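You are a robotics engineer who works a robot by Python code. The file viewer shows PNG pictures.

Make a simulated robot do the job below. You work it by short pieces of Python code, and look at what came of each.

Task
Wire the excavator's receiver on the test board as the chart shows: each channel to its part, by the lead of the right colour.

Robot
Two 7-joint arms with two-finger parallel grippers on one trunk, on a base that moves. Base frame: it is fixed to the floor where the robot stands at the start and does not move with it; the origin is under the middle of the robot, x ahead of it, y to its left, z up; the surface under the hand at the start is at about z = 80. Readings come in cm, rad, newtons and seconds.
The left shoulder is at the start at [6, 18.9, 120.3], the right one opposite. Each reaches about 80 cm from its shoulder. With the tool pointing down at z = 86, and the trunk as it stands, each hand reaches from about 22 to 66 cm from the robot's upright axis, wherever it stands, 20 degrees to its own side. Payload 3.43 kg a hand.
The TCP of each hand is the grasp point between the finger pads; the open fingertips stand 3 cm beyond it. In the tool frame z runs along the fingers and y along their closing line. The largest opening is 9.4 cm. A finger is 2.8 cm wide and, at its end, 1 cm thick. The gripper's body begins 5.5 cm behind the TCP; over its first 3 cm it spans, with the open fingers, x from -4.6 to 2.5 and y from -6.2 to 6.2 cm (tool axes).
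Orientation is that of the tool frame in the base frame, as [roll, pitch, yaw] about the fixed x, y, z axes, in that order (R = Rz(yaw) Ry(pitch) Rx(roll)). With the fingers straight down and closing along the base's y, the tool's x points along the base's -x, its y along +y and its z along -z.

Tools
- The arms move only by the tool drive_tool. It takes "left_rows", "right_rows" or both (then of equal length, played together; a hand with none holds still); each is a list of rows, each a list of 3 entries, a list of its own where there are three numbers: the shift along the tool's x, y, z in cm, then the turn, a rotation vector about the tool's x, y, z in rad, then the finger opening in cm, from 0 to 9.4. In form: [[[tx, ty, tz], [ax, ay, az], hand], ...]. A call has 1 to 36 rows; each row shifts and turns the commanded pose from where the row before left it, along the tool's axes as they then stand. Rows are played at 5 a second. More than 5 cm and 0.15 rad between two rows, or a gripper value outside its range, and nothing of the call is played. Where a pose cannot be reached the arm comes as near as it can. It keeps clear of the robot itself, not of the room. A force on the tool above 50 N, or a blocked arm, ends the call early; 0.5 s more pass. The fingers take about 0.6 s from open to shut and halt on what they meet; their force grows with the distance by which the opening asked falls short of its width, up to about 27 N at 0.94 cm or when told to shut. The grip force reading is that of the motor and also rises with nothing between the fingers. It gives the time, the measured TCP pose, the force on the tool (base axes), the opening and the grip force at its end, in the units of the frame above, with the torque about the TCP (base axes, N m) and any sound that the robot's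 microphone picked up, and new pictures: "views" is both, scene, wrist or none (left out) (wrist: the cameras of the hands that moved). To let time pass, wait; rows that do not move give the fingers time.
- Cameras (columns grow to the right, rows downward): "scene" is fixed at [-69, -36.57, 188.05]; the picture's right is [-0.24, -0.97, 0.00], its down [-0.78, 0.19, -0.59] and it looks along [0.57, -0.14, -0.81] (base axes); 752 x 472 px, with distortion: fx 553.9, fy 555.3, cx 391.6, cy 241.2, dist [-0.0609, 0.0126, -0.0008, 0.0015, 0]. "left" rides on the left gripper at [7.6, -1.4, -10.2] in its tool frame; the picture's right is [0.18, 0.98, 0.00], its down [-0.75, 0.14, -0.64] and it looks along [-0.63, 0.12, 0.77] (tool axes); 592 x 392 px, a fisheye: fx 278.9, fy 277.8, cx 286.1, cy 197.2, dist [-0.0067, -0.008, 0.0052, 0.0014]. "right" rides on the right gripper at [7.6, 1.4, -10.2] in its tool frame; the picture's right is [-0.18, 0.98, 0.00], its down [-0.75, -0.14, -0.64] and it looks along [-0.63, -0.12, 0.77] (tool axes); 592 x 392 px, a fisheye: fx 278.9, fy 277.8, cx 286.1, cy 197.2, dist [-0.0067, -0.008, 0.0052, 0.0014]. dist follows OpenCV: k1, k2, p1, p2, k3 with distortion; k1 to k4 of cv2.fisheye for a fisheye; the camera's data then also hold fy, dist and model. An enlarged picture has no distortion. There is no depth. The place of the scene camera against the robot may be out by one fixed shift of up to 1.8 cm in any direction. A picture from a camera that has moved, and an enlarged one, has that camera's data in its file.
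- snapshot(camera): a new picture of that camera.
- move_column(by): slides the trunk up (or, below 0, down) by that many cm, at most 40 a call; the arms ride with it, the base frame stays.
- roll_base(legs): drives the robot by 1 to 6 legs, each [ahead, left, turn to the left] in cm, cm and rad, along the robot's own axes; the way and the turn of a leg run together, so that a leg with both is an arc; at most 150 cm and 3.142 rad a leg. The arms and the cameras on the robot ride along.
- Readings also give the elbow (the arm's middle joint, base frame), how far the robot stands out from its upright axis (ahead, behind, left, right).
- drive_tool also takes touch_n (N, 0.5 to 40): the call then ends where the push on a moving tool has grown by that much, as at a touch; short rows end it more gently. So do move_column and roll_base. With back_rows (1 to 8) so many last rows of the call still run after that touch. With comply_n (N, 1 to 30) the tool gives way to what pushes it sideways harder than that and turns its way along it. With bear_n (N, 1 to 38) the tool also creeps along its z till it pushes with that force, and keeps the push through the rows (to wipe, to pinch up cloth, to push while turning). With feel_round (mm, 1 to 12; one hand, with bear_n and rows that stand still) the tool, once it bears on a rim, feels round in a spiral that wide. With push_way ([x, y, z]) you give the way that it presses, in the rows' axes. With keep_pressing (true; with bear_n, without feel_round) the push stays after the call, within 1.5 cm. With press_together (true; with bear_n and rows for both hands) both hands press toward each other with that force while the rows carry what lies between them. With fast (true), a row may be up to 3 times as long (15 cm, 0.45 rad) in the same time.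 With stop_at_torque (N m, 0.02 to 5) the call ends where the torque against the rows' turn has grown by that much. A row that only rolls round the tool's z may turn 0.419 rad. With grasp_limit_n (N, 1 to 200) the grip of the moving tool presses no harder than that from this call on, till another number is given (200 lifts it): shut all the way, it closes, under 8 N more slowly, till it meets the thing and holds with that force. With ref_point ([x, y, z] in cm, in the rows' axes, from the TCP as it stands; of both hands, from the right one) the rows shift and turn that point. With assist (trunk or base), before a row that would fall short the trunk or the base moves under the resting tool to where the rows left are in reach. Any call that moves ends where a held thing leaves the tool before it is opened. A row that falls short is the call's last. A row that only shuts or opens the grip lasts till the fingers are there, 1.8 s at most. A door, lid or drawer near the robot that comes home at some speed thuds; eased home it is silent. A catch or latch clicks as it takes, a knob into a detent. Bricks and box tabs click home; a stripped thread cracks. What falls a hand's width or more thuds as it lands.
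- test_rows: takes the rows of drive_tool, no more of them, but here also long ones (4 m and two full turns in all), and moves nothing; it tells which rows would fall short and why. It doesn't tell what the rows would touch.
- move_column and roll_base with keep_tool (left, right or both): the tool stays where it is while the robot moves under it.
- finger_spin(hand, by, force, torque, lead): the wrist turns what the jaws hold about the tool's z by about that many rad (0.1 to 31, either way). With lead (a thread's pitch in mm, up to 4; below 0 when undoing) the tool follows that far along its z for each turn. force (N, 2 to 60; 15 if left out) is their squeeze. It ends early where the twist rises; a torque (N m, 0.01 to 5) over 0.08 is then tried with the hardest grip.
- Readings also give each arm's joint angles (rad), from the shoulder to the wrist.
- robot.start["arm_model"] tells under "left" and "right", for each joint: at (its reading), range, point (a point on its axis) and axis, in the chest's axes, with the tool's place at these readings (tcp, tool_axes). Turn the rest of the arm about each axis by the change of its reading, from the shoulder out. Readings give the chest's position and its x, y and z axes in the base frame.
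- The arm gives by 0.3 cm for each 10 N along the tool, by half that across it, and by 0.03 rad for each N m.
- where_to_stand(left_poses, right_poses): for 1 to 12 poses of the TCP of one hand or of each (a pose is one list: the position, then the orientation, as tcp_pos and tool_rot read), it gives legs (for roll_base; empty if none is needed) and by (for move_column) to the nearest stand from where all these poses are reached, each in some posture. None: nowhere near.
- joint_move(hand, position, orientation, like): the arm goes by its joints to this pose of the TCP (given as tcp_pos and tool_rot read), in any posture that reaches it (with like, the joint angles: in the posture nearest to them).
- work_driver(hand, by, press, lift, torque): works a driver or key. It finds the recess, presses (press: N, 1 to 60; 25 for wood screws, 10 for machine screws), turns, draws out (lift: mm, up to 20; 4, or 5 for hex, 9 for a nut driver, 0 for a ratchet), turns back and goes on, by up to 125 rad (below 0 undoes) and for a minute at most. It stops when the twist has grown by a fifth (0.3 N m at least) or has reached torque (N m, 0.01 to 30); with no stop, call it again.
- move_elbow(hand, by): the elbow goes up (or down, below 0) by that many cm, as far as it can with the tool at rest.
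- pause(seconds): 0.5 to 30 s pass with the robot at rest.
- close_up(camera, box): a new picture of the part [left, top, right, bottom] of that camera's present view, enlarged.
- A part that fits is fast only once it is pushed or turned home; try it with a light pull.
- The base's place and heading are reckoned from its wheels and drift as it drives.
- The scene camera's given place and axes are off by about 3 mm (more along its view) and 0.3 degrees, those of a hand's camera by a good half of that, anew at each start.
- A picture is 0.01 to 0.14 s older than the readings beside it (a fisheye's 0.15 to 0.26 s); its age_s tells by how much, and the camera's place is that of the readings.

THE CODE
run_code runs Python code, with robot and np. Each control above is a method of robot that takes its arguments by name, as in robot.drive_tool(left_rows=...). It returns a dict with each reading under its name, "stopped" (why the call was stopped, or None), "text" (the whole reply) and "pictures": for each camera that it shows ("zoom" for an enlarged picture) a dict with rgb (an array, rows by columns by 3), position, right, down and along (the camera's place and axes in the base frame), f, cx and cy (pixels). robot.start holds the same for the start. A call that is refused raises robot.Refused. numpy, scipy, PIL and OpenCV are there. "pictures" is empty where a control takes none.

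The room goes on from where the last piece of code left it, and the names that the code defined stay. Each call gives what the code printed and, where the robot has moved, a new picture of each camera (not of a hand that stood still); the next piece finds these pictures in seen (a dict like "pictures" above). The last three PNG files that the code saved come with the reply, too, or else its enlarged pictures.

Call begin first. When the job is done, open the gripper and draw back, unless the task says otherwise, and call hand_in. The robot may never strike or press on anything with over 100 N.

Request:
begin()

```text
The code runs in /workdir/runs/start0.
t: 0.0
left_tcp_pos: [39.35, 12.81, 96.02]
left_tool_rot: [3.141, -0.002, -3.14]
left_force: [0.2, -0.7, 1.4]
left_torque: [0.0, 0.0, -0.03]
left_gripper_width: 9.4
left_gripper_force: 0.1
left_joint angles: [-0.18, 0.469, 0.454, 1.897, 0.0, 0.319, 0.182]
left_elbow: [27.54, 14.75, 141.21]
right_tcp_pos: [31.97, -14.28, 100.14]
right_tool_rot: [-3.141, -0.003, -3.141]
right_force: [0.1, -0.3, 0.0]
right_torque: [0.01, -0.02, -0.01]
right_gripper_width: 9.4
right_gripper_force: 0.1
right_joint angles: [-0.175, 0.208, 0.464, 2.208, 0.0, 0.26, 0.175]
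right_elbow: [21.79, -15.91, 146.07]
trunk travel left (down, up): [-77.5, 21.5]
robot x, y, heading: [-0.39, 0.34, -0.0]
stands out: [44.0, 23.0, 26.5, 26.5]
chest position: [0.1, -0.0, 120.31]
chest axes: [[1.0, 0.0, -0.0014], [0.0, 1.0, 0.0001], [0.0014, -0.0001, 1.0]]
at 0 s; pictures: scene, right, left
```

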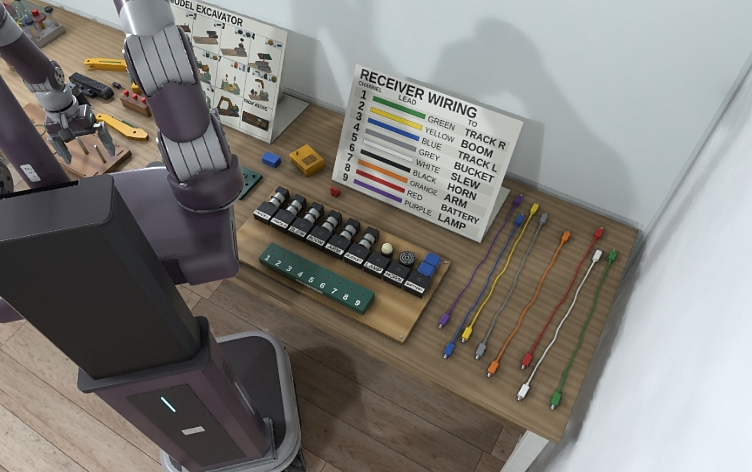

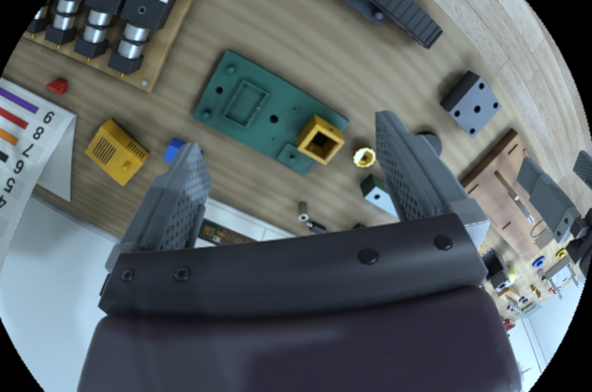

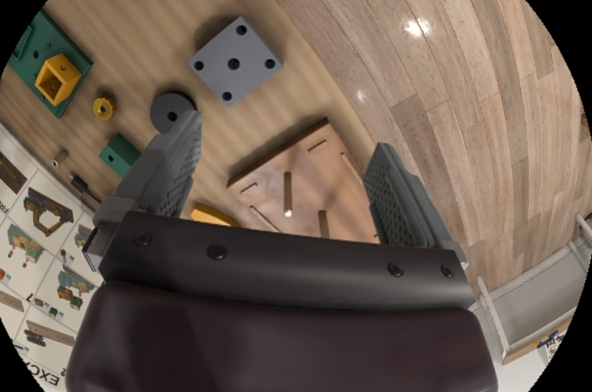

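```python
print(robot.start.keys())
for k,v in robot.start.items():
    if k not in('pictures','text'): print(k,v)
for k,v in robot.start['pictures'].items():
    print(k,{a:b for a,b in v.items() if a!='rgb'})
from PIL import Image
def save(p,name):
    Image.fromarray(p['rgb']).save(name)
r=robot.close_up(camera='scene',box=[325,55,535,250]); save(r['pictures']['zoom'],'a.png');zA=r['pictures']['zoom']
r=robot.close_up(camera='scene',box=[230,170,460,350]); save(r['pictures']['zoom'],'b.png');zB=r['pictures']['zoom']
r=robot.close_up(camera='scene',box=[420,180,650,420]); save(r['pictures']['zoom'],'c.png');zC=r['pictures']['zoom']
print({a:b for a,b in zC.items() if a!='rgb'},zC['rgb'].shape)
```

```text
dict_keys(['stopped', 'text', 't', 'left_tcp_pos', 'left_tool_rot', 'left_force', 'left_torque', 'left_gripper_width', 'left_gripper_force', 'left_joint angles', 'left_elbow', 'right_tcp_pos', 'right_tool_rot', 'right_force', 'right_torque', 'right_gripper_width', 'right_gripper_force', 'right_joint angles', 'right_elbow', 'trunk travel left (down, up)', 'robot x, y, heading', 'stands out', 'chest position', 'chest axes', 'pictures', 'arm_model'])
stopped None
t 0.0
left_tcp_pos [39.35, 12.81, 96.02]
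left_tool_rot [3.141, -0.002, -3.14]
left_force [0.2, -0.7, 1.4]
left_torque [0.0, 0.0, -0.03]
left_gripper_width 9.4
left_gripper_force 0.1
left_joint angles [-0.18, 0.469, 0.454, 1.897, 0.0, 0.319, 0.182]
left_elbow [27.54, 14.75, 141.21]
right_tcp_pos [31.97, -14.28, 100.14]
right_tool_rot [-3.141, -0.003, -3.141]
right_force [0.1, -0.3, 0.0]
right_torque [0.01, -0.02, -0.01]
right_gripper_width 9.4
right_gripper_force 0.1
right_joint angles [-0.175, 0.208, 0.464, 2.208, 0.0, 0.26, 0.175]
right_elbow [21.79, -15.91, 146.07]
trunk travel left (down, up) [-77.5, 21.5]
robot x, y, heading [-0.39, 0.34, -0.0]
stands out [44.0, 23.0, 26.5, 26.5]
chest position [0.1, -0.0, 120.31]
chest axes [[1.0, 0.0, -0.0014], [0.0, 1.0, 0.0001], [0.0014, -0.0001, 1.0]]
arm_model {'left': {'at': [-0.18064, 0.46949, 0.45431, 1.89735, -0.00035, 0.32009, 0.18082], 'range': [[-2.25147, 2.25147], [-0.31416, 2.70526], [-0.45379, 1.65806], [0.03491, 2.56563], [-2.86234, 2.86234], [-2.00713, 0.95993], [-3.00197, 3.00197]], 'point': [[5.85, 18.89, -9.95], [5.83, 18.89, 0.05], [12.88, 17.6, 14.22], [27.39, 14.95, 21.04], [33.32, 13.87, 13.93], [39.04, 12.83, -3.52], [39.06, 12.83, -10.52]], 'axis': [[-0.0014, 0.0001, 1.0], [0.1796, 0.9837, 0.0002], [0.1796, 0.9837, 0.0002], [0.1796, 0.9837, 0.0002], [-0.3113, 0.0567, 0.9486], [0.18, 0.9837, 0.0003], [-0.0018, 0.0, 1.0]], 'slides': [False, False, False, False, False, False, False], 'tcp': [39.08, 12.83, -24.02], 'tool_axes': [[-1.0, 0.0001, -0.0018], [0.0001, 1.0, 0.0], [0.0018, 0.0, -1.0]]}, 'right': {'at': [-0.17506, 0.20839, 0.46513, 2.20819, -0.00035, 0.2597, 0.17523], 'range': [[-2.25147, 2.25147], [-0.31416, 2.70526], [-0.45379, 1.65806], [0.03491, 2.56563], [-2.86234, 2.86234], [-2.00713, 0.95993], [-3.00197, 3.00197]], 'point': [[5.85, -18.88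, -9.95], [5.83, -18.87, 0.05], [9.05, -18.3, 15.59], [21.45, -16.1, 25.85], [26.95, -15.13, 18.38], [31.63, -14.31, 0.62], [31.64, -14.31, -6.38]], 'axis': [[0.0014, -0.0001, -1.0], [-0.1741, 0.9847, -0.0003], [-0.1741, 0.9847, -0.0003], [-0.1741, 0.9847, -0.0003], [0.2544, 0.0447, -0.9661], [-0.1744, 0.9847, -0.0004], [0.0016, -0.0001, -1.0]], 'slides': [False, False, False, False, False, False, False], 'tcp': [31.67, -14.32, -19.88], 'tool_axes': [[-1.0, -0.0001, -0.0016], [-0.0001, 1.0, -0.0001], [0.0016, -0.0001, -1.0]]}}
scene {'position': array([-69.  , -36.57, 188.05]), 'right': array([-0.2388, -0.9711,  0.    ]), 'down': array([-0.784 ,  0.1928, -0.5901]), 'along': array([ 0.5731, -0.1409, -0.8073]), 'f': 553.9, 'cx': 391.6, 'cy': 241.2, 'fy': 555.3, 'dist': array([-0.0609,  0.0126, -0.0008,  0.0015,  0.    ]), 'model': 'radial', 'age_s': 0.127}
right {'position': array([ 24.39, -13.06, 110.48]), 'right': array([ 1.834e-01,  9.830e-01, -9.000e-04]), 'down': array([ 0.7545, -0.1402,  0.6412]), 'along': array([ 0.6302, -0.1183, -0.7674]), 'f': 278.9, 'cx': 286.1, 'cy': 197.2, 'fy': 277.8, 'dist': array([-0.0067, -0.008 ,  0.0052,  0.0014]), 'model': 'fisheye', 'age_s': 0.196}
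left {'position': array([ 31.68,  11.45, 106.29]), 'right': array([-1.840e-01,  9.829e-01, -2.000e-04]), 'down': array([0.7538, 0.1413, 0.6417]), 'along': array([ 0.6308,  0.1179, -0.7669]), 'f': 278.9, 'cx': 286.1, 'cy': 197.2, 'fy': 277.8, 'dist': array([-0.0067, -0.008 ,  0.0052,  0.0014]), 'model': 'fisheye', 'age_s': 0.194}
{'position': array([-69.  , -36.57, 188.05]), 'right': array([-0.2388, -0.9711,  0.    ]), 'down': array([-0.784 ,  0.1928, -0.5901]), 'along': array([ 0.5731, -0.1409, -0.8073]), 'f': 1073.0, 'cx': 93.8, 'cy': 119.4, 'age_s': 0.127} (472, 752, 3)
at 0 s; pictures: a.png, b.png, c.png
```

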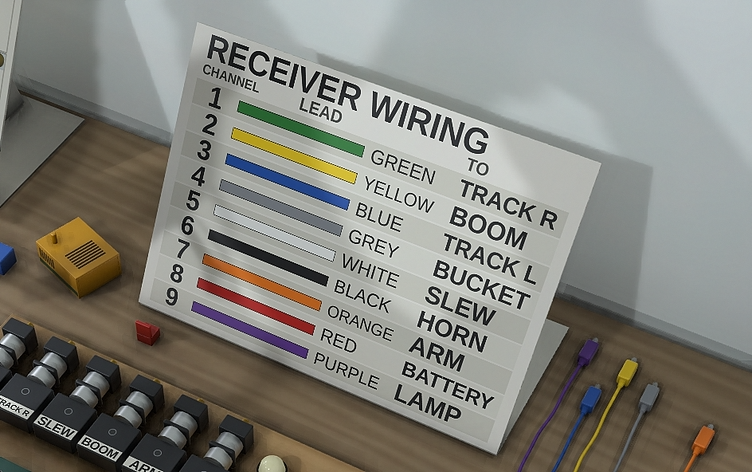

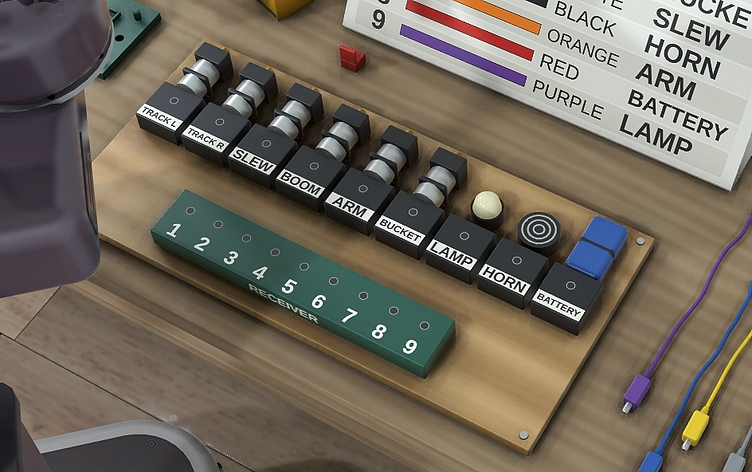

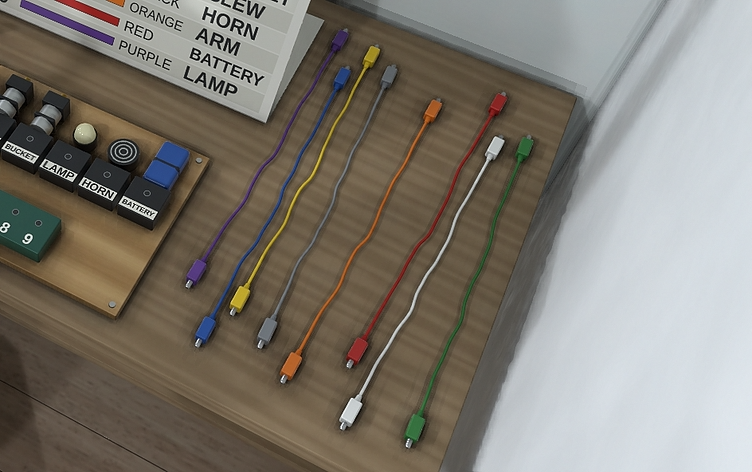

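```python
r=robot.close_up(camera='scene',box=[0,0,330,210]); save(r['pictures']['zoom'],'a.png')
r=robot.close_up(camera='right',box=[200,130,420,270]); save(r['pictures']['zoom'],'b.png')
r=robot.close_up(camera='left',box=[0,100,200,240]); save(r['pictures']['zoom'],'c.png')
```

```text
at 0 s; pictures: a.png, b.png, c.png
```

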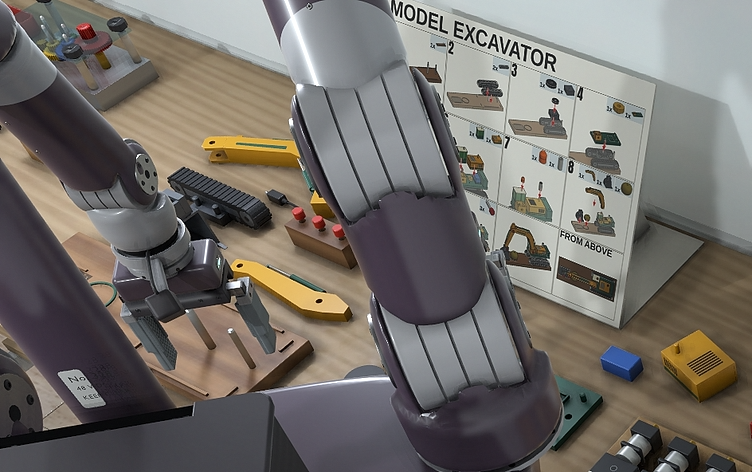

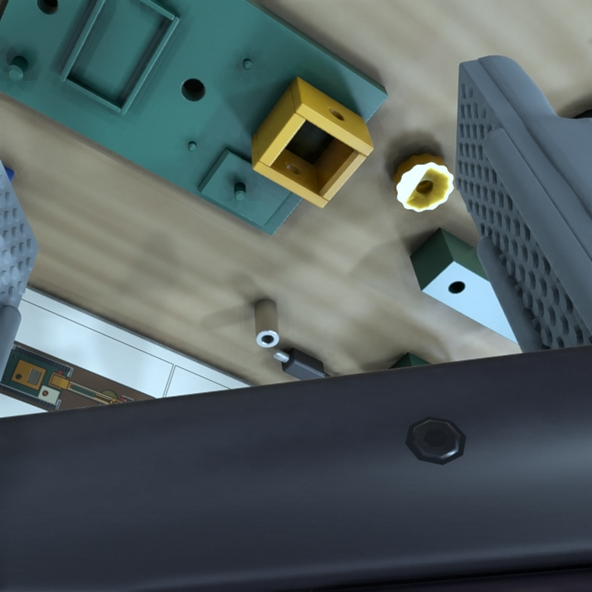

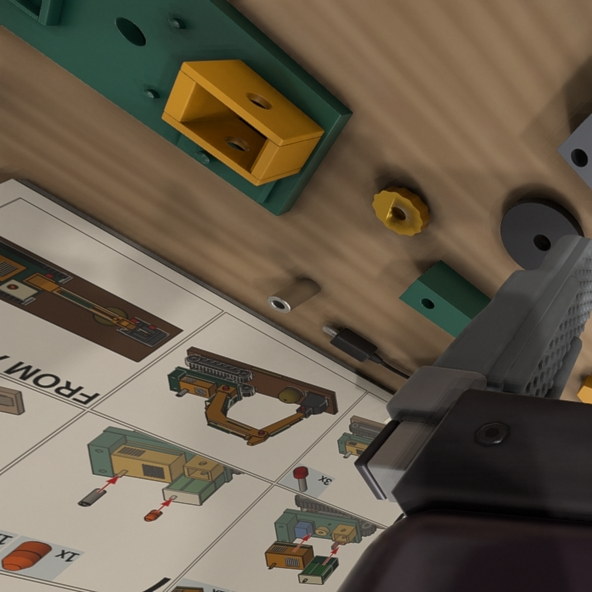

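```python
import cv2
from scipy.spatial.transform import Rotation as Rot
np.set_printoptions(precision=2,suppress=True,linewidth=150)
def ray(p,u,v):
    m=p.get('model')
    fx=p['f'];fy=p.get('fy',fx)
    if m in('radial','fisheye'):
        K=np.array([[fx,0,p['cx']],[0,fy,p['cy']],[0,0,1.]])
        pt=np.array([[[u,v]]],float)
        if m=='radial': x,y=cv2.undistortPoints(pt,K,np.array(p['dist']))[0,0]
        else: x,y=cv2.fisheye.undistortPoints(pt,K,np.array(p['dist']))[0,0]
    else:
        x=(u-p['cx'])/fx;y=(v-p['cy'])/fy
    d=x*np.array(p['right'])+y*np.array(p['down'])+np.array(p['along'])
    return np.array(p['position'],float),d/np.linalg.norm(d)
def onz(p,u,v,z):
    o,d=ray(p,u,v); return o+d*(z-o[2])/d[2]
def proj(p,X):
    X=np.atleast_2d(np.array(X,float))-np.array(p['position'])
    M=np.array([p['right'],p['down'],p['along']])
    c=X@np.linalg.inv(M)
    m=p.get('model');fx=p['f'];fy=p.get('fy',fx)
    K=np.array([[fx,0,p['cx']],[0,fy,p['cy']],[0,0,1.]])
    if m=='radial': return cv2.projectPoints(c,np.zeros(3),np.zeros(3),K,np.array(p['dist']))[0][:,0]
    if m=='fisheye': return cv2.fisheye.projectPoints(c[:,None,:],np.zeros(3),np.zeros(3),K,np.array(p['dist']))[0][:,0]
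    return np.c_[fx*c[:,0]/c[:,2]+p['cx'],fy*c[:,1]/c[:,2]+p['cy']]
def tri(obs):
    A=np.zeros((3,3));b=np.zeros(3);rs=[]
    for p,u,v in obs:
        o,d=ray(p,u,v);P=np.eye(3)-np.outer(d,d);A+=P;b+=P@o;rs.append((o,P))
    X=np.linalg.solve(A,b)
    return X,[float(np.linalg.norm(P@(X-o))) for o,P in rs]
S0=robot.start['pictures']['scene']
for n,(u,v) in dict(tabFR=(559,443),tabBR=(638,231),tabF=(222,276),tabB=(310,100),tabB2=(60,8),chartL=(332,179),chartR=(481,241),sheetR=(271,143),sheetL=(215,119),
   ).items(): print(n,onz(S0,u,v,80))
for n,(u,v) in dict(c1=(190,210),c9=(424,325),TL=(174,100),BAT=(570,285)).items(): print(n,onz(zB,u,v,84))
for n,(u,v) in dict(bFR=(527,450),bBR=(655,239),bBL=(196,39)).items(): print(n,onz(zB,u,v,81))
L=dict(purple=((196,273),(340,40)),blue=((205,331),(342,77)),yellow=((240,299),(371,56)),grey=((267,331),(388,76)),orange=((291,366),(433,110)),red=((357,351),(498,103)),white=((351,412),(495,147)),green=((414,429),(525,147)))
for n,(a,b) in L.items():
    A=onz(zC,*a,80.5);B=onz(zC,*b,80.5);print(n,A,B,np.linalg.norm(A-B),np.degrees(np.arctan2(*(B-A)[1::-1])))
print(onz(robot.start['pictures']['left'],80,185,80.5),onz(robot.start['pictures']['right'],316,227,80.5))
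```

```text
tabFR [-46.72 -75.26  80.  ]
tabBR [  -3.85 -115.35   80.  ]
tabF [  7.4  -14.71  80.  ]
tabB [ 64.12 -44.18  80.  ]
tabB2 [138.76  37.26  80.  ]
chartL [ 31.13 -45.    80.  ]
chartR [  2.59 -76.44  80.  ]
sheetR [ 48.63 -30.8   80.  ]
sheetL [ 62.68 -15.94  80.  ]
c1 [  8.84 -27.62  84.  ]
c9 [ -7.58 -45.22  84.  ]
TL [ 21.78 -27.63  84.  ]
BAT [ -6.69 -58.1   84.  ]
bFR [-19.27 -51.12  81.  ]
bBR [ -2.03 -67.4   81.  ]
bBL [ 31.74 -30.36  81.  ]
purple [-16.16 -61.39  80.5 ] [ 12.17 -89.81  80.5 ] 40.125599432776326 -45.08685484592351
blue [-23.15 -60.27  80.5 ] [  6.29 -87.76  80.5 ] 40.2853796050505 -43.03538045576616
yellow [-20.41 -65.17  80.5 ] [  8.66 -92.71  80.5 ] 40.03929526188661 -43.44858684965693
grey [-24.76 -66.8   80.5 ] [  5.04 -93.54  80.5 ] 40.035199761857875 -41.89651187733048
orange [-29.19 -67.94  80.5 ] [ -1.36 -96.85  80.5 ] 40.12518095789481 -46.08614047073074
red [-29.27 -75.4   80.5 ] [  -2.29 -105.24   80.5 ] 40.2178782453585 -47.87941270804242
white [-35.45 -72.24  80.5 ] [  -8.37 -101.83   80.5 ] 40.105611537866544 -47.54073304756704
green [-38.68 -77.83  80.5 ] [  -9.25 -105.38   80.5 ] 40.30862168186002 -43.101963530815155
[ 56.09 -14.06  80.5 ] [ 55.81 -14.23  80.5 ]
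at 0 s; pictures: none, as the robot has not moved
```

```python
import time, os
print(os.cpu_count())
TH=np.radians(-43.0)
RT=Rot.from_euler('z',TH).as_matrix()   # table->base
def T(X): return RT.T@np.array(X,float)
def B(X): return RT@np.array(X,float)
for n,(u,v,z) in dict(tabFR=(559,443,80),tabBR=(638,231,80),tabF=(222,276,80),tabB=(310,100,80),wallfloor=(535,470,0),wallfloor2=(548,448,0),blk2=(121,88,80.5),baseFR=(300,430,25),baseF=(265,333,25)).items(): print(n,T(onz(S0,u,v,z)))
# chart top
for n,(u,v),w in (('chartTL',(357,65),-11.7),('chartTR',(523,121),-54.1),('sheetTR',(287,34),10.6),('corner',(752,100),-88)):
    o,d=ray(S0,u,v);o=T(o);d=T(d);print(n,o+d*(w-o[1])/d[1])
for n,(a,b) in L.items():
    print(n,T(onz(zC,*a,80.5)),T(onz(zC,*b,80.5)))
r=robot.close_up(camera='scene',box=[420,260,752,472]); save(r['pictures']['zoom'],'a.png')
r=robot.close_up(camera='scene',box=[425,295,545,415]); save(r['pictures']['zoom'],'b.png');zD=r['pictures']['zoom']
r=robot.close_up(camera='scene',box=[30,70,150,190]); save(r['pictures']['zoom'],'c.png')
```

```text
2
tabFR [ 17.15 -86.9   80.  ]
tabBR [ 75.85 -86.98  80.  ]
tabF [15.45 -5.71 80.  ]
tabB [77.03 11.42 80.  ]
wallfloor [ 36.64 -92.66   0.  ]
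wallfloor2 [ 45.41 -93.92   0.  ]
blk2 [53.31 66.05 80.5 ]
baseFR [  5.41 -25.6   25.  ]
baseF [25.95  2.39 25.  ]
chartTL [ 68.53 -11.7  105.99]
chartTR [ 67.97 -54.1  107.16]
sheetTR [ 70.73  10.6  106.19]
corner [ 50.24 -88.   139.7 ]
purple [ 30.05 -55.92  80.5 ] [ 70.15 -57.38  80.5 ]
blue [ 24.17 -59.87  80.5 ] [ 64.45 -59.89  80.5 ]
yellow [ 29.52 -61.58  80.5 ] [ 69.56 -61.9   80.5 ]
grey [ 27.45 -65.74  80.5 ] [ 67.48 -64.97  80.5 ]
orange [ 24.99 -69.6   80.5 ] [ 65.06 -71.76  80.5 ]
red [ 30.02 -75.11  80.5 ] [ 70.09 -78.53  80.5 ]
white [ 23.34 -77.01  80.5 ] [ 63.32 -80.18  80.5 ]
green [ 24.8 -83.3  80.5] [ 65.1  -83.37  80.5 ]
at 0 s; pictures: a.png, b.png, c.png
```

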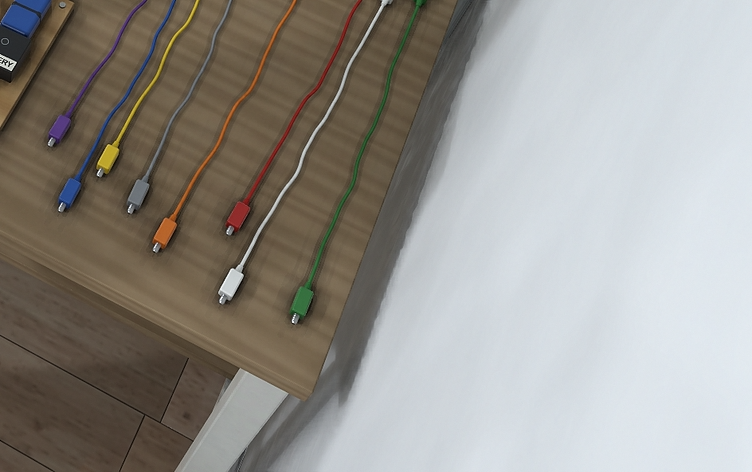

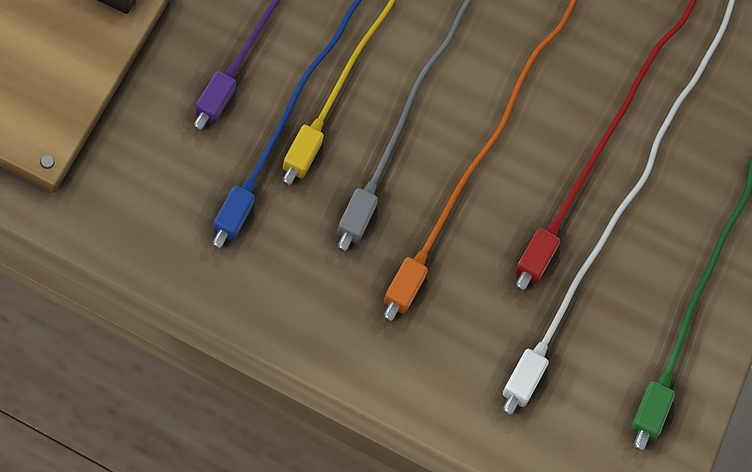

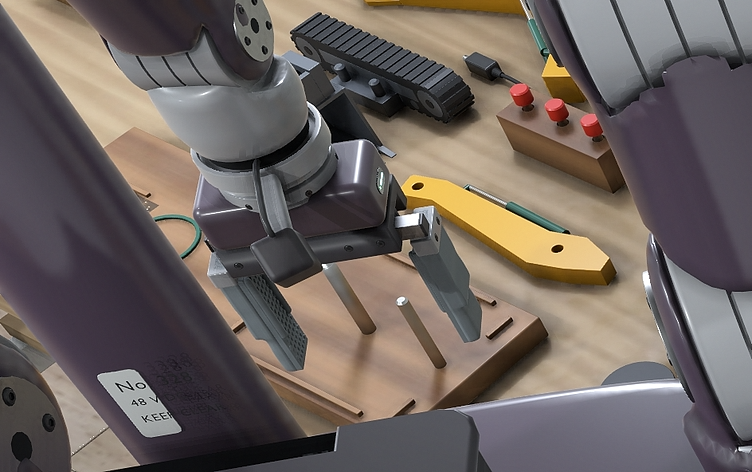

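```python
from scipy.optimize import least_squares
AM=robot.start['arm_model']
ST=dict(robot.start)
GW={'left':9.4,'right':9.4}
def upd(r):
    for k,v in r.items():
        if k not in('pictures',): ST[k]=v
    return r
def pose(h):
    "tool pose in table axes"
    return T(ST[h+'_tcp_pos']), RT.T@Rot.from_euler('xyz',ST[h+'_tool_rot']).as_matrix()
def fk(h,q):
    m=AM[h];R=np.eye(3);t=np.zeros(3);pts=[]
    for i in range(7):
        p=np.array(m['point'][i]);a=np.array(m['axis'][i]);a=a/np.linalg.norm(a)
        pts.append(R@p+t)
        th=q[i]-m['at'][i];Kx=np.array([[0,-a[2],a[1]],[a[2],0,-a[0]],[-a[1],a[0],0]])
        Ri=np.eye(3)+np.sin(th)*Kx+(1-np.cos(th))*Kx@Kx
        t=t+R@(p-Ri@p);R=R@Ri
    return R@np.array(m['tcp'])+t,R@np.array(m['tool_axes']).T,np.array(pts)
def chest():
    return T(ST['chest position']),RT.T@np.array(ST['chest axes']).T
def fkT(h,q,ch=None):
    c,C=ch or chest();p,R,pts=fk(h,q);return c+C@p,C@R,c+pts@C.T
def mkrows(p0,R0,wps,g0,step=4.0,astep=0.13):
    "wps: list of (p,R,g[,nmin])"
    rows=[];p=np.array(p0,float);R=R0.copy();g=g0
    for wp in wps:
        p1=p if wp[0] is None else np.array(wp[0],float);R1=R if wp[1] is None else wp[1];g1=g if wp[2] is None else wp[2]
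        rv=Rot.from_matrix(R.T@R1).as_rotvec()
        n=int(max(1,wp[3] if len(wp)>3 else 1,np.ceil(np.linalg.norm(p1-p)/step),np.ceil(np.linalg.norm(rv)/astep)))
        d=(p1-p)/n;dR=Rot.from_rotvec(rv/n).as_matrix()
        for i in range(n):
            rows.append([[float(x) for x in R.T@d],[float(x) for x in rv/n],float(g1)]);R=R@dR
        p=p1;g=g1
    return rows
def rep(h):
    p,R=pose(h)
    print(h,'p',p,'z',R[:,2],'x',R[:,0],'F',T(ST[h+'_force']),'w',ST[h+'_gripper_width'],ST[h+'_gripper_force'],'q',np.array(ST[h+'_joint angles']))
def extra(r):
    ks=('t:','left_','right_','trunk travel','robot x','stands out','chest')
    ls=[l for l in r['text'].split('\n') if l.strip() and not l.startswith(ks)]
    if r.get('stopped') or ls: print('   >>',r.get('stopped'),'|',' | '.join(ls))
def go(h,wps,step=4.0,astep=0.13,**kw):
    p,R=pose(h);rows=mkrows(p,R,wps,GW[h],step,astep)
    for i in range(0,len(rows),36):
        r=upd(robot.drive_tool(**{h+'_rows':rows[i:i+36]},**kw));extra(r)
        GW[h]=rows[i:i+36][-1][2]
        if r['stopped']: break
    rep(h);return r
def test(h,wps):
    p,R=pose(h);rows=mkrows(p,R,wps,GW[h],1000,3.0)
    r=robot.test_rows(**{h+'_rows':rows});print(r['text']);return r
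def frame(z,x):
    z=np.array(z,float);z/=np.linalg.norm(z);x=np.array(x,float);x=x-z*(x@z);x/=np.linalg.norm(x)
    return np.c_[x,np.cross(z,x),z]
def camT(p):
    q=dict(p)
    for k in('position','right','down','along'): q[k]=T(p[k])
    return q
def snap(c): 
    r=robot.snapshot(camera=c);return camT(r['pictures'][c])
def zoom(c,box):
    r=robot.close_up(camera=c,box=[int(b) for b in box]);return camT(r['pictures']['zoom'])
r=upd(robot.move_column(by=18));print(r['text'])
for h in('left','right'): rep(h);print(fkT(h,ST[h+'_joint angles'])[0])
```

```text
t: 2.8
left_tcp_pos: [39.5, 12.81, 113.99]
left_tool_rot: [3.141, -0.002, -3.14]
left_force: [-0.3, 0.0, 0.3]
left_torque: [-0.01, 0.01, 0.01]
left_gripper_width: 9.4
left_gripper_force: 0.1
left_joint angles: [-0.18, 0.471, 0.447, 1.902, 0.0, 0.323, 0.18]
left_elbow: [27.34, 14.97, 159.32]
right_tcp_pos: [32.01, -14.31, 118.27]
right_tool_rot: [-3.141, -0.003, -3.141]
right_force: [-0.8, 0.4, -0.2]
right_torque: [-0.02, 0.02, -0.02]
right_gripper_width: 9.4
right_gripper_force: 0.2
right_joint angles: [-0.176, 0.209, 0.461, 2.211, 0.0, 0.262, 0.175]
right_elbow: [21.74, -16.03, 163.94]
trunk travel left (down, up): [-95.5, 3.5]
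robot x, y, heading: [-0.39, 0.34, -0.0]
stands out: [44.1, 23.0, 26.5, 26.5]
chest position: [0.17, -0.05, 138.08]
chest axes: [[1.0, 0.0, -0.0016], [0.0, 1.0, 0.0001], [0.0016, -0.0001, 1.0]]
left p [ 20.15  36.31 113.99] z [-0. -0. -1.] x [-0.73 -0.68  0.  ] F [-0.22 -0.2   0.3 ] w 9.4 0.1 q [-0.18  0.47  0.45  1.9   0.    0.32  0.18]
[ 19.93  36.09 114.09]
right p [ 33.17  11.37 118.27] z [-0. -0. -1.] x [-0.73 -0.68  0.  ] F [-0.86 -0.25 -0.2 ] w 9.4 0.2 q [-0.18  0.21  0.46  2.21  0.    0.26  0.17]
[ 33.02  11.17 118.2 ]
at 3 s; pictures: scene, right, left
```

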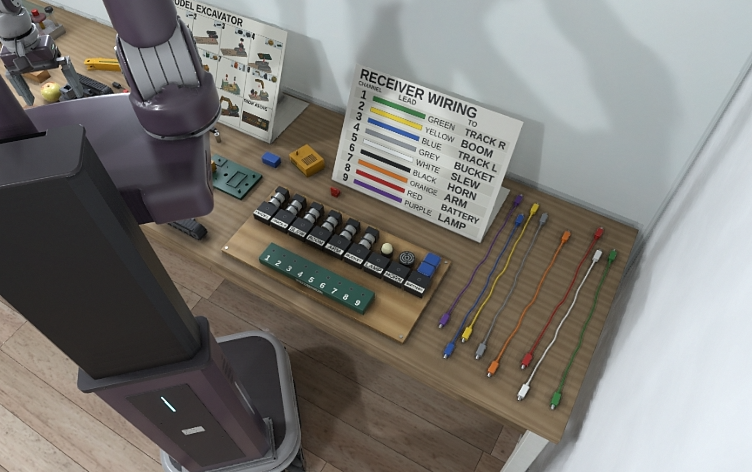

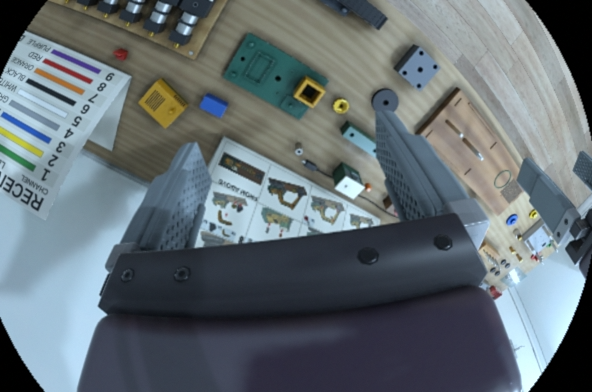

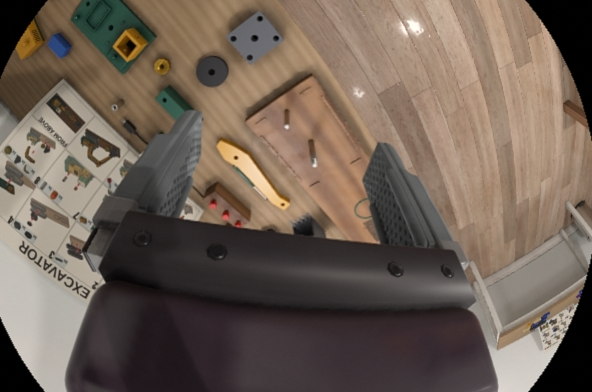

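```python
r=upd(robot.roll_base(legs=[[0,0,float(TH)]]));extra(r);print(ST['robot x, y, heading'],chest()[0])
rep('left');rep('right')
DN=np.array([0,0,-1.])
wp=[([30,-32,116],frame(DN,[-0.2,1,0]),None),([20,-45,116],frame(DN,[0.9,0.4,0]),None)]
test('right',wp)
```

```text
[0.25, 0.31, -0.762] [  0.12  -0.13 138.07]
left p [ 39.57  12.38 114.09] z [-0.  0. -1.] x [-1.    0.01  0.  ] F [-0.3  -0.56 -0.2 ] w 9.4 0.2 q [-0.18  0.47  0.45  1.9  -0.    0.33  0.18]
right p [ 31.69 -14.68 118.22] z [-0.  0. -1.] x [-1.    0.01  0.  ] F [-0.05  0.64 -1.1 ] w 9.4 0.0 q [-0.17  0.21  0.46  2.21  0.    0.26  0.17]
every row is in reach
at 5 s; pictures: scene, right, left
```

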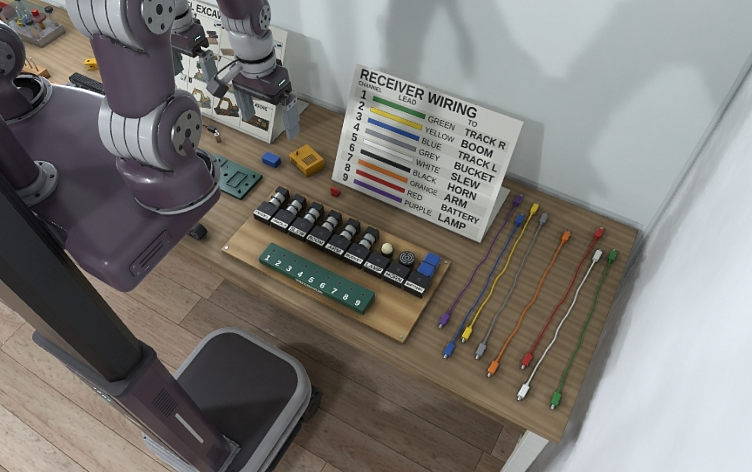

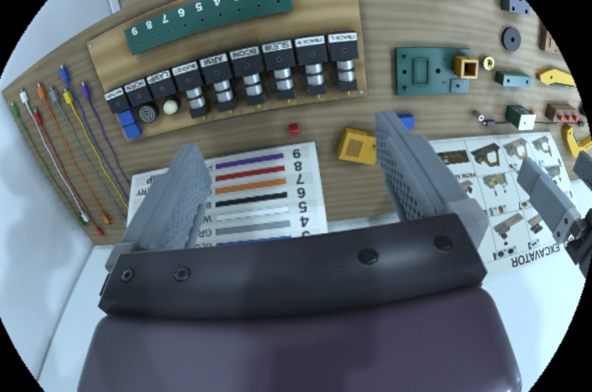

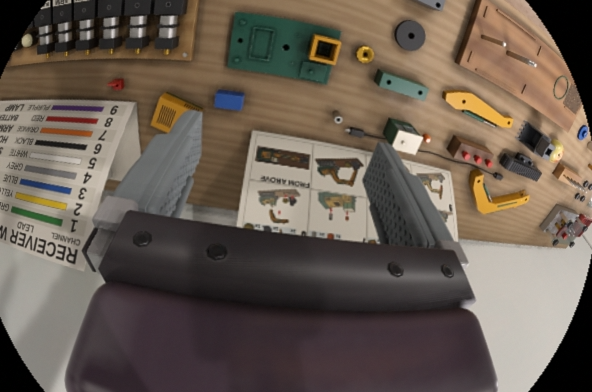

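```python
z=zoom('left',[320,90,540,230]);save(z,'a.png')
r=go('right',wp)
```

```text
>> None | right joints allow a turn about the tool's z of: [1.222, -4.538]
right p [ 20.   -45.1  115.95] z [ 0.    0.01 -1.  ] x [0.91 0.4  0.01] F [-0.37  1.43  0.2 ] w 9.4 0.0 q [1.07 0.34 0.47 2.06 0.02 0.27 1.63]
at 10 s; pictures: scene, right, a.png
```

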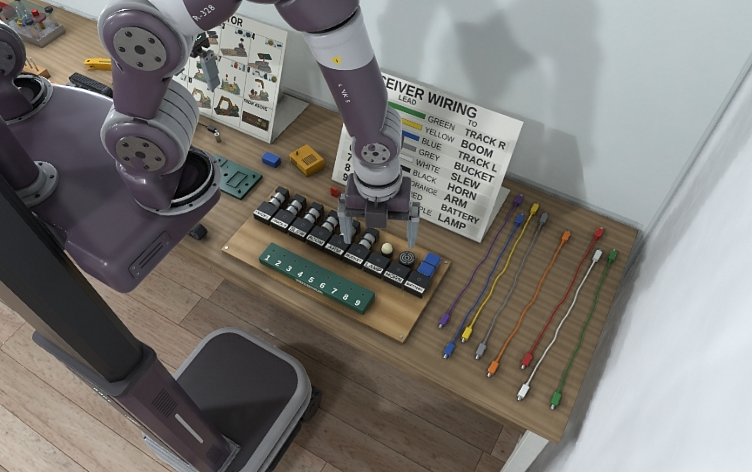

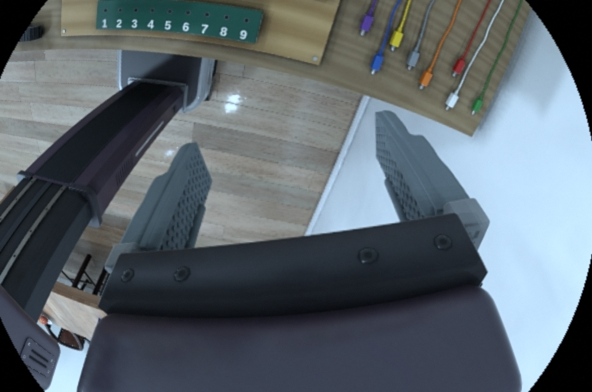

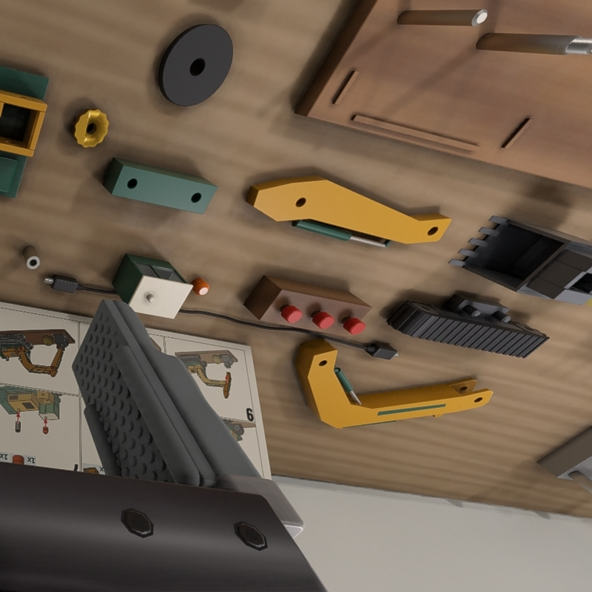

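```python
r=go('right',[([34,-30,116],frame(DN,[-0.2,1,0]),None)])
r=upd(robot.roll_base(legs=[[-10,0,0],[0,-15,0]]));extra(r);print(ST['robot x, y, heading'],chest()[0])
rep('left');rep('right')
```

```text
>> None | right joints allow a turn about the tool's z of: [1.92, -4.014]
right p [ 33.81 -29.89 115.82] z [-0.01 -0.01 -1.  ] x [-0.2   0.98 -0.01] F [-0.68  0.87  0.9 ] w 9.4 0.1 q [ 0.35  0.34  0.47  2.05 -0.04  0.28  1.04]
[-16.79, -3.62, -0.769] [ -9.83 -14.56 138.11]
left p [ 29.65  -2.44 114.13] z [-0.  0. -1.] x [-1.    0.02  0.  ] F [-0.54  0.73  0.5 ] w 9.4 0.0 q [-0.18  0.47  0.45  1.9  -0.    0.32  0.18]
right p [ 23.86 -44.66 115.91] z [-0.   -0.01 -1.  ] x [-0.19  0.98 -0.01] F [-0.08 -0.35  0.  ] w 9.4 0.0 q [ 0.35  0.34  0.47  2.05 -0.04  0.28  1.04]
at 16 s; pictures: scene, right, left
```

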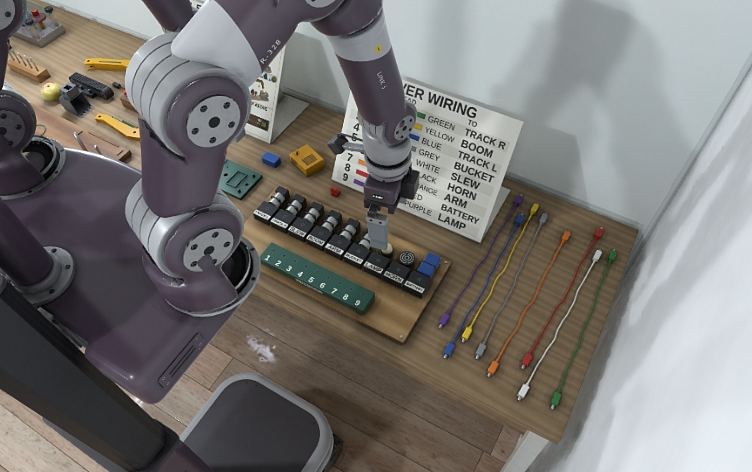

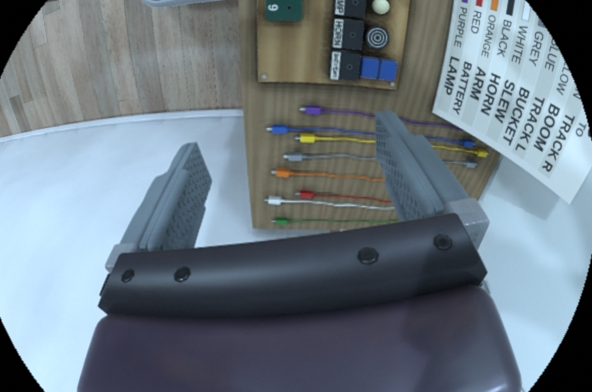

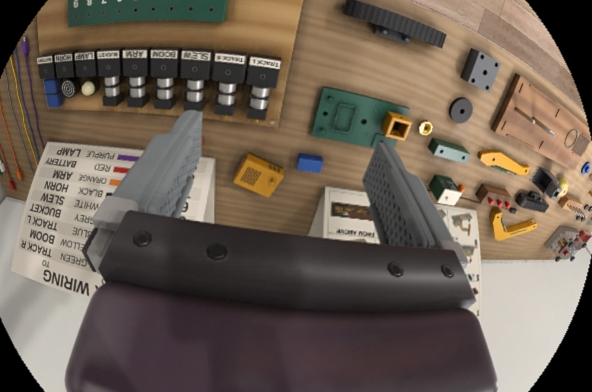

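```python
r=upd(robot.move_column(by=-10));extra(r)
r=go('right',[([30,-33,103],frame(DN,[-1,0,0]),1.5)])
s,c=np.sin(np.radians(62)),np.cos(np.radians(62))
wp=[([30,-2,108],frame(DN,[0,1,0]),None),([30,-14,106],frame([0,-s,-c],[0,c,-s]),None)]
test('left',wp)
r=go('left',wp)
```

```text
>> None | right joints allow a turn about the tool's z of: [2.967, -2.967]
right p [ 29.9  -32.86 102.94] z [-0.   -0.01 -1.  ] x [-1. -0.  0.] F [ 0.05 -0.64  0.  ] w 1.57 0.0 q [-0.04  0.51  0.46  1.87 -0.01  0.3   0.03]
left hand would fall short: row 2 (row 2: joint 6 at its end (1 is at the shoulder); short by 1.5 cm and 0.122 rad; another posture of the arm reaches the last pose; with assist the robot looks for a place from which the rows are in reach)
   >> None | left hand out of reach, approached as far as the arm can: row 21 (row 21: joint 6 at its end (1 is at the shoulder); short by 1.3 cm and 0.105 rad) | left joints allow a turn about the tool's z of: [0.175, -5.934]
left p [ 29.76 -12.41 106.2 ] z [ 0.   -0.81 -0.58] x [-0.    0.58 -0.81] F [-0.27  0.29 -0.1 ] w 9.4 0.0 q [ 0.01  0.61  0.63  1.73  1.45  0.96 -2.92]
at 25 s; pictures: scene, right, left
```

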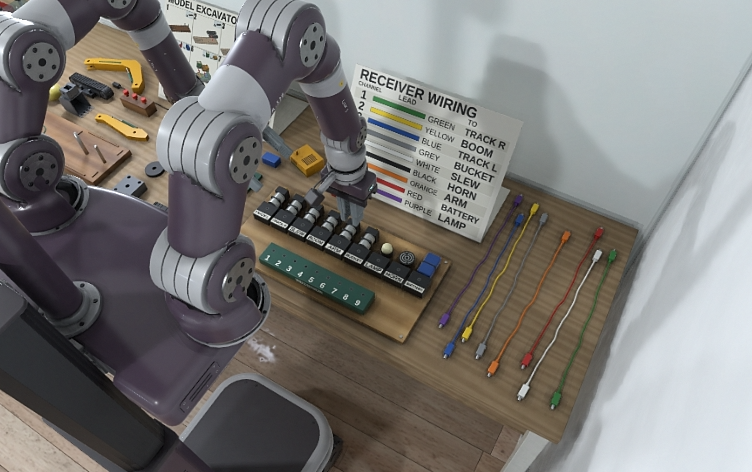

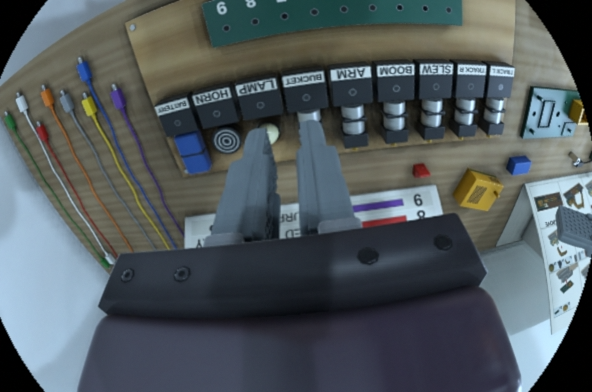

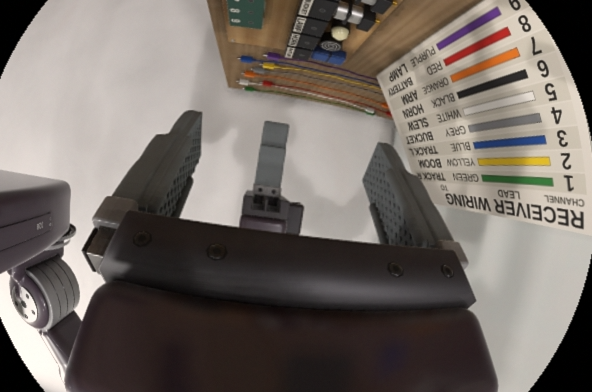

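```python
zf=zoom('left',[215,110,335,245]);save(zf,'a.png')
z1=zoom('right',[190,0,400,140]);save(z1,'b.png')
z2=zoom('right',[0,40,140,180]);save(z2,'c.png')
```

```text
at 25 s; pictures: a.png, b.png, c.png
```

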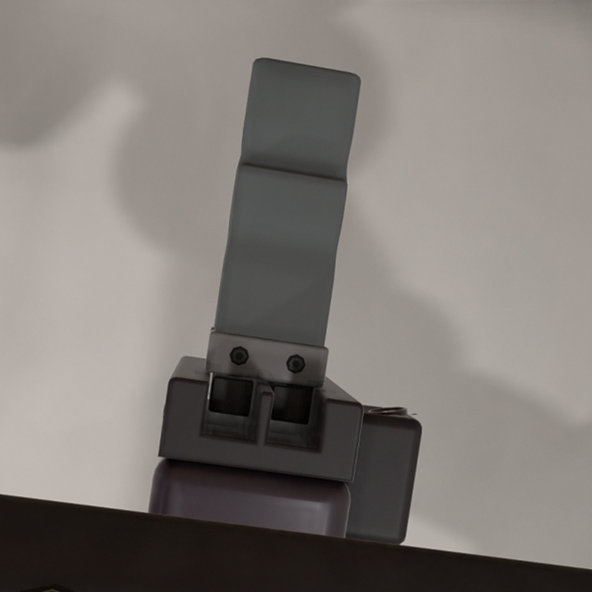

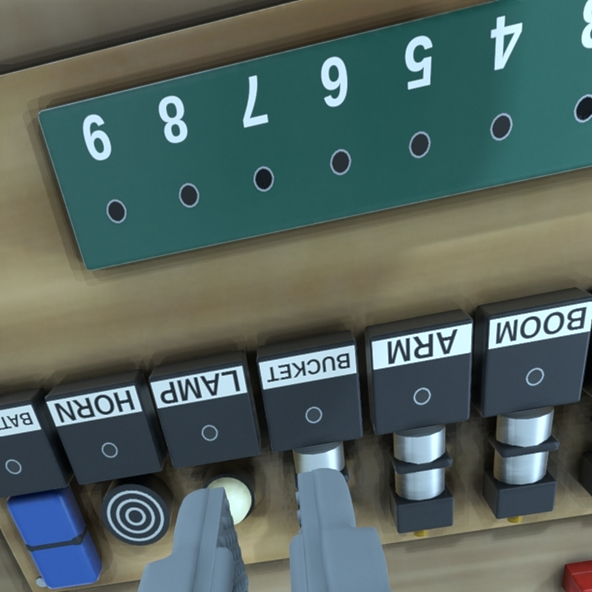

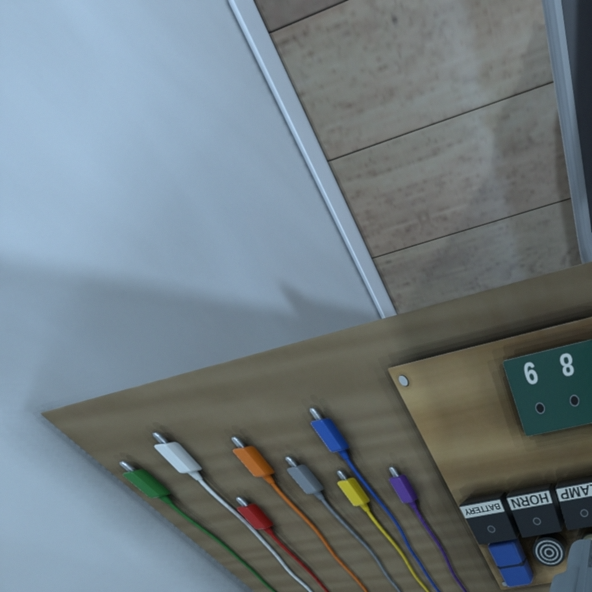

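```python
RNG=np.array(AM['left']['range'])
def Ry(a): return np.array([[np.cos(a),0,np.sin(a)],[0,1,0],[-np.sin(a),0,np.cos(a)]])
def Rz(a): return np.array([[np.cos(a),-np.sin(a),0],[np.sin(a),np.cos(a),0],[0,0,1]])
def wrap(a): return (a+np.pi)%(2*np.pi)-np.pi
def iks(h,p,R,ch,nphi=60):
    "all solutions (sampled over forearm pitch); ch=(chest pos, heading) in table axes"
    c,hd=ch;C=Rz(hd);p=C.T@(np.array(p)-np.array(c));R=C.T@R
    sg=1 if h=='left' else -1
    W=p-20.5*R[:,2]-np.array([5.84,18.88*sg,0.05]);az=np.arctan2(W[1],W[0]);r=np.hypot(W[0],W[1]);out=[]
    for ph in np.linspace(0.9,3.9,nphi):
        er=r-27.04*np.sin(ph)+3.46*np.cos(ph);ez=W[2]-27.04*np.cos(ph)-3.46*np.sin(ph)
        d=np.hypot(er,ez);cc=(d*d-15.88**2-16.25**2)/(2*15.88*16.25)
        if abs(cc)>1: continue
        for s in(1,-1):
            b=s*np.arccos(cc);q2=np.arctan2(er,ez)-np.arctan2(16.25*np.sin(b),15.88+16.25*np.cos(b));q3=b-0.214;q4=ph-q2-q3
            M=(Rz(az)@Ry(ph)).T@R
            for s2 in(1,-1):
                q6=s2*np.arccos(np.clip(M[2,2],-1,1));a5=np.arctan2(s2*M[1,2],s2*M[0,2]);a7=np.arctan2(s2*M[2,1],-s2*M[2,0])
                q=np.array([az*sg,q2,q3,q4,-sg*a5,q6,-sg*a7])
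                mg=np.min(np.minimum(q-RNG[:,0],RNG[:,1]-q))
                if mg>0: out.append((mg,q))
    return out
def best(h,p,R,ch,sgn=None):
    o=[x for x in iks(h,p,R,ch) if sgn is None or np.sign(x[1][5])==sgn]
    return max(o,key=lambda x:x[0]) if o else None
def chnow():
    c,C=chest();return c,np.arctan2(C[1,0],C[0,0])
for h in('left','right'):
    p,R=pose(h);q=np.array(ST[h+'_joint angles']);o=iks(h,p,R,chnow(),600)
    print(q,min(o,key=lambda x:np.linalg.norm(x[1]-q))[1] if o else None)
    qq=np.array([0.4,0.8,0.5,1.4,1.0,-0.7,0.5]);p,R,_=fkT(h,qq);o=iks(h,p,R,chnow(),600);print(min(o,key=lambda x:np.linalg.norm(x[1]-qq))[1])
def Rpick(az,th):
    "az: direction of the pin (deg), th: tilt from upright; camera on the upper side"
    a=np.array([np.cos(np.radians(az)),np.sin(np.radians(az)),0]);t=np.radians(th)
    return frame(np.sin(t)*a+np.cos(t)*DN,np.cos(t)*a-np.sin(t)*DN)
def Rins(az,th):
    "az: direction from the plug to the hand (deg)"
    n=np.array([np.cos(np.radians(az)),np.sin(np.radians(az)),0]);t=np.radians(th)
    return frame(np.sin(t)*DN-np.cos(t)*n,np.cos(t)*DN+np.sin(t)*n)
def show(nm,h,p,R,ch):
    s=''
    for sg in(1,-1):
        b=best(h,p,R,ch,sg);s+=('   %.2f %s'%(b[0],b[1]) if b else '   ----'.ljust(50))
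    print(nm.ljust(14),h[0],s)
for ch in[([0,-55,120],0),([5,-58,115],-0.4)]:
  print(ch)
  for w0,un in((-56,30),(-70,25),(-83,25)):
    for h in('left','right'):
        show('NP %d'%w0,h,[un+3,w0,83.5],Rpick(180,52),ch)
        show('FP %d'%w0,h,[un+37,w0,83.5],Rpick(0,52),ch)
```

```text
[ 0.01  0.61  0.63  1.73  1.45  0.96 -2.92] [ 0.02  0.61  0.63  1.72  1.45  0.96 -2.93]
[ 0.4   0.8   0.51  1.39  1.   -0.7   0.5 ]
[-0.04  0.48  0.56  1.8  -0.01  0.3   0.03] [-0.04  0.49  0.56  1.79 -0.01  0.31  0.04]
[ 0.4   0.81  0.49  1.41  1.   -0.7   0.5 ]
([0, -55, 120], 0)
NP -56         l    ----                                              0.06 [-0.43  1.43  0.2   1.   -2.8  -1.38 -2.93]
FP -56         l    0.58 [-0.42  1.37  0.49  0.61 -2.1   0.38 -0.74]   0.58 [-0.42  1.37  0.49  0.61  1.04 -0.38  2.4 ]
NP -56         r    ----                                              0.03 [-0.39  1.45  0.1   1.13 -2.83 -1.34 -2.97]
FP -56         r    0.57 [-0.38  1.35  0.47  0.7  -2.27  0.39 -0.6 ]   0.51 [-0.38  1.31  0.62  0.55  0.98 -0.36  2.43]
NP -70         l    ----                                              0.27 [-0.72  1.67 -0.12  0.92 -2.59 -1.45 -2.72]
FP -70         l    0.43 [-0.7   1.67  0.02  0.69 -1.58  0.53 -1.08]   0.47 [-0.7   1.67  0.02  0.69  1.56 -0.53  2.06]
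NP -70         r    ----                                              ----                                           
FP -70         r    0.03 [-0.1   0.94  1.48  0.06 -2.83  0.25 -0.24]   0.05 [-0.1   0.92  1.41  0.2   0.26 -0.3   2.95]
NP -83         l    ----                                              ----                                           
FP -83         l    ----                                              ----                                           
NP -83         r    ----                                              ----                                           
FP -83         r    0.22 [0.22 0.95 1.26 0.37 2.64 0.37 0.33]   0.20 [ 0.22  0.95  1.34  0.24 -0.57 -0.33 -2.74]
([5, -58, 115], -0.4)
NP -56         l    0.05 [0.   1.12 0.17 1.85 0.39 0.91 0.  ]   0.02 [ 0.    0.46  1.54  0.73 -2.82 -1.29 -2.98]
FP -56         l    0.28 [ 0.02  0.58  1.29  0.9  -2.59  0.58 -0.24]   0.15 [ 0.02  0.54  1.41  0.78  0.6  -0.54  2.85]
NP -56         r    ----                                              0.07 [-0.84  1.23  0.83  0.16 -2.79 -1.77 -2.79]
FP -56         r    0.62 [-0.83  1.4   0.24  0.73 -1.84  0.34 -1.01]   0.70 [-0.83  1.4   0.24  0.73  1.3  -0.34  2.13]
NP -70         l    ----                                              0.22 [-0.4   0.6   1.44  0.59 -2.52 -1.3  -2.77]
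FP -70         l    0.32 [-0.37  0.66  1.33  0.64 -1.91  0.62 -0.63]   0.41 [-0.37  0.69  1.22  0.77  1.17 -0.64  2.59]
NP -70         r    ----                                              ----                                           
FP -70         r    0.26 [-0.58  0.83  1.23  0.41 -2.6   0.27 -0.42]   0.28 [-0.58  0.83  1.23  0.41  0.54 -0.27  2.73]
NP -83         l    ----                                              0.45 [-0.59  1.06  0.85  0.51 -2.41 -1.39 -2.55]
FP -83         l    0.26 [-0.56  1.22  0.41  0.9  -1.59  0.7  -0.82]   0.69 [-0.56  1.16  0.59  0.73  1.61 -0.7   2.24]
NP -83         r    ----                                              ----                                           
FP -83         r    0.20 [-0.28  0.81  1.35  0.26  2.66  0.21  0.4 ]   0.23 [-0.28  0.81  1.35  0.26 -0.48 -0.21 -2.74]
at 25 s; pictures: none, as the robot has not moved
```

```python
r=go('left',[([30,-2,108],frame(DN,[0,1,0]),None),([25,8,108],frame(DN,[-1,0,0]),None)])
V=[]
for w in(-16,-26,-38):
    r=go('right',[([29,w,96],Rins(180,100),9.4)])
    V.append(snap('right'))
    save(V[-1],'v%d.png'%len(V))
```

```text
>> None | left joints allow a turn about the tool's z of: [2.793, -3.142]
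left p [ 25.19   7.87 108.19] z [ 0.   -0.01 -1.  ] x [-1.    0.01 -0.  ] F [-0.1  -0.77 -0.2 ] w 9.4 0.1 q [ 0.14  0.4   0.28  2.22  0.02  0.24 -0.16]
   >> None | right joints allow a turn about the tool's z of: [2.618, -3.316]
right p [ 29.31 -15.93  96.16] z [-0.17  0.   -0.99] x [-0.99 -0.    0.17] F [0.24 0.77 0.  ] w 9.33 0.0 q [-0.46  0.81  0.48  1.48  0.15  0.53  0.3 ]
   >> None | right joints allow a turn about the tool's z of: [2.793, -3.142]
right p [ 28.88 -26.06  95.81] z [-0.18  0.   -0.98] x [-0.98 -0.    0.18] F [ 0.57 -0.02  0.5 ] w 9.33 0.1 q [-0.21  0.74  0.55  1.59  0.09  0.44  0.12]
   >> None | right joints allow a turn about the tool's z of: [2.967, -2.793]
right p [ 28.84 -37.93  95.96] z [-0.18  0.   -0.98] x [-0.98 -0.    0.18] F [ 0.48 -0.37  0.3 ] w 9.33 0.0 q [ 0.11  0.72  0.56  1.61 -0.04  0.43 -0.08]
at 36 s; pictures: scene, right, left, v1.png, v2.png, v3.png
```

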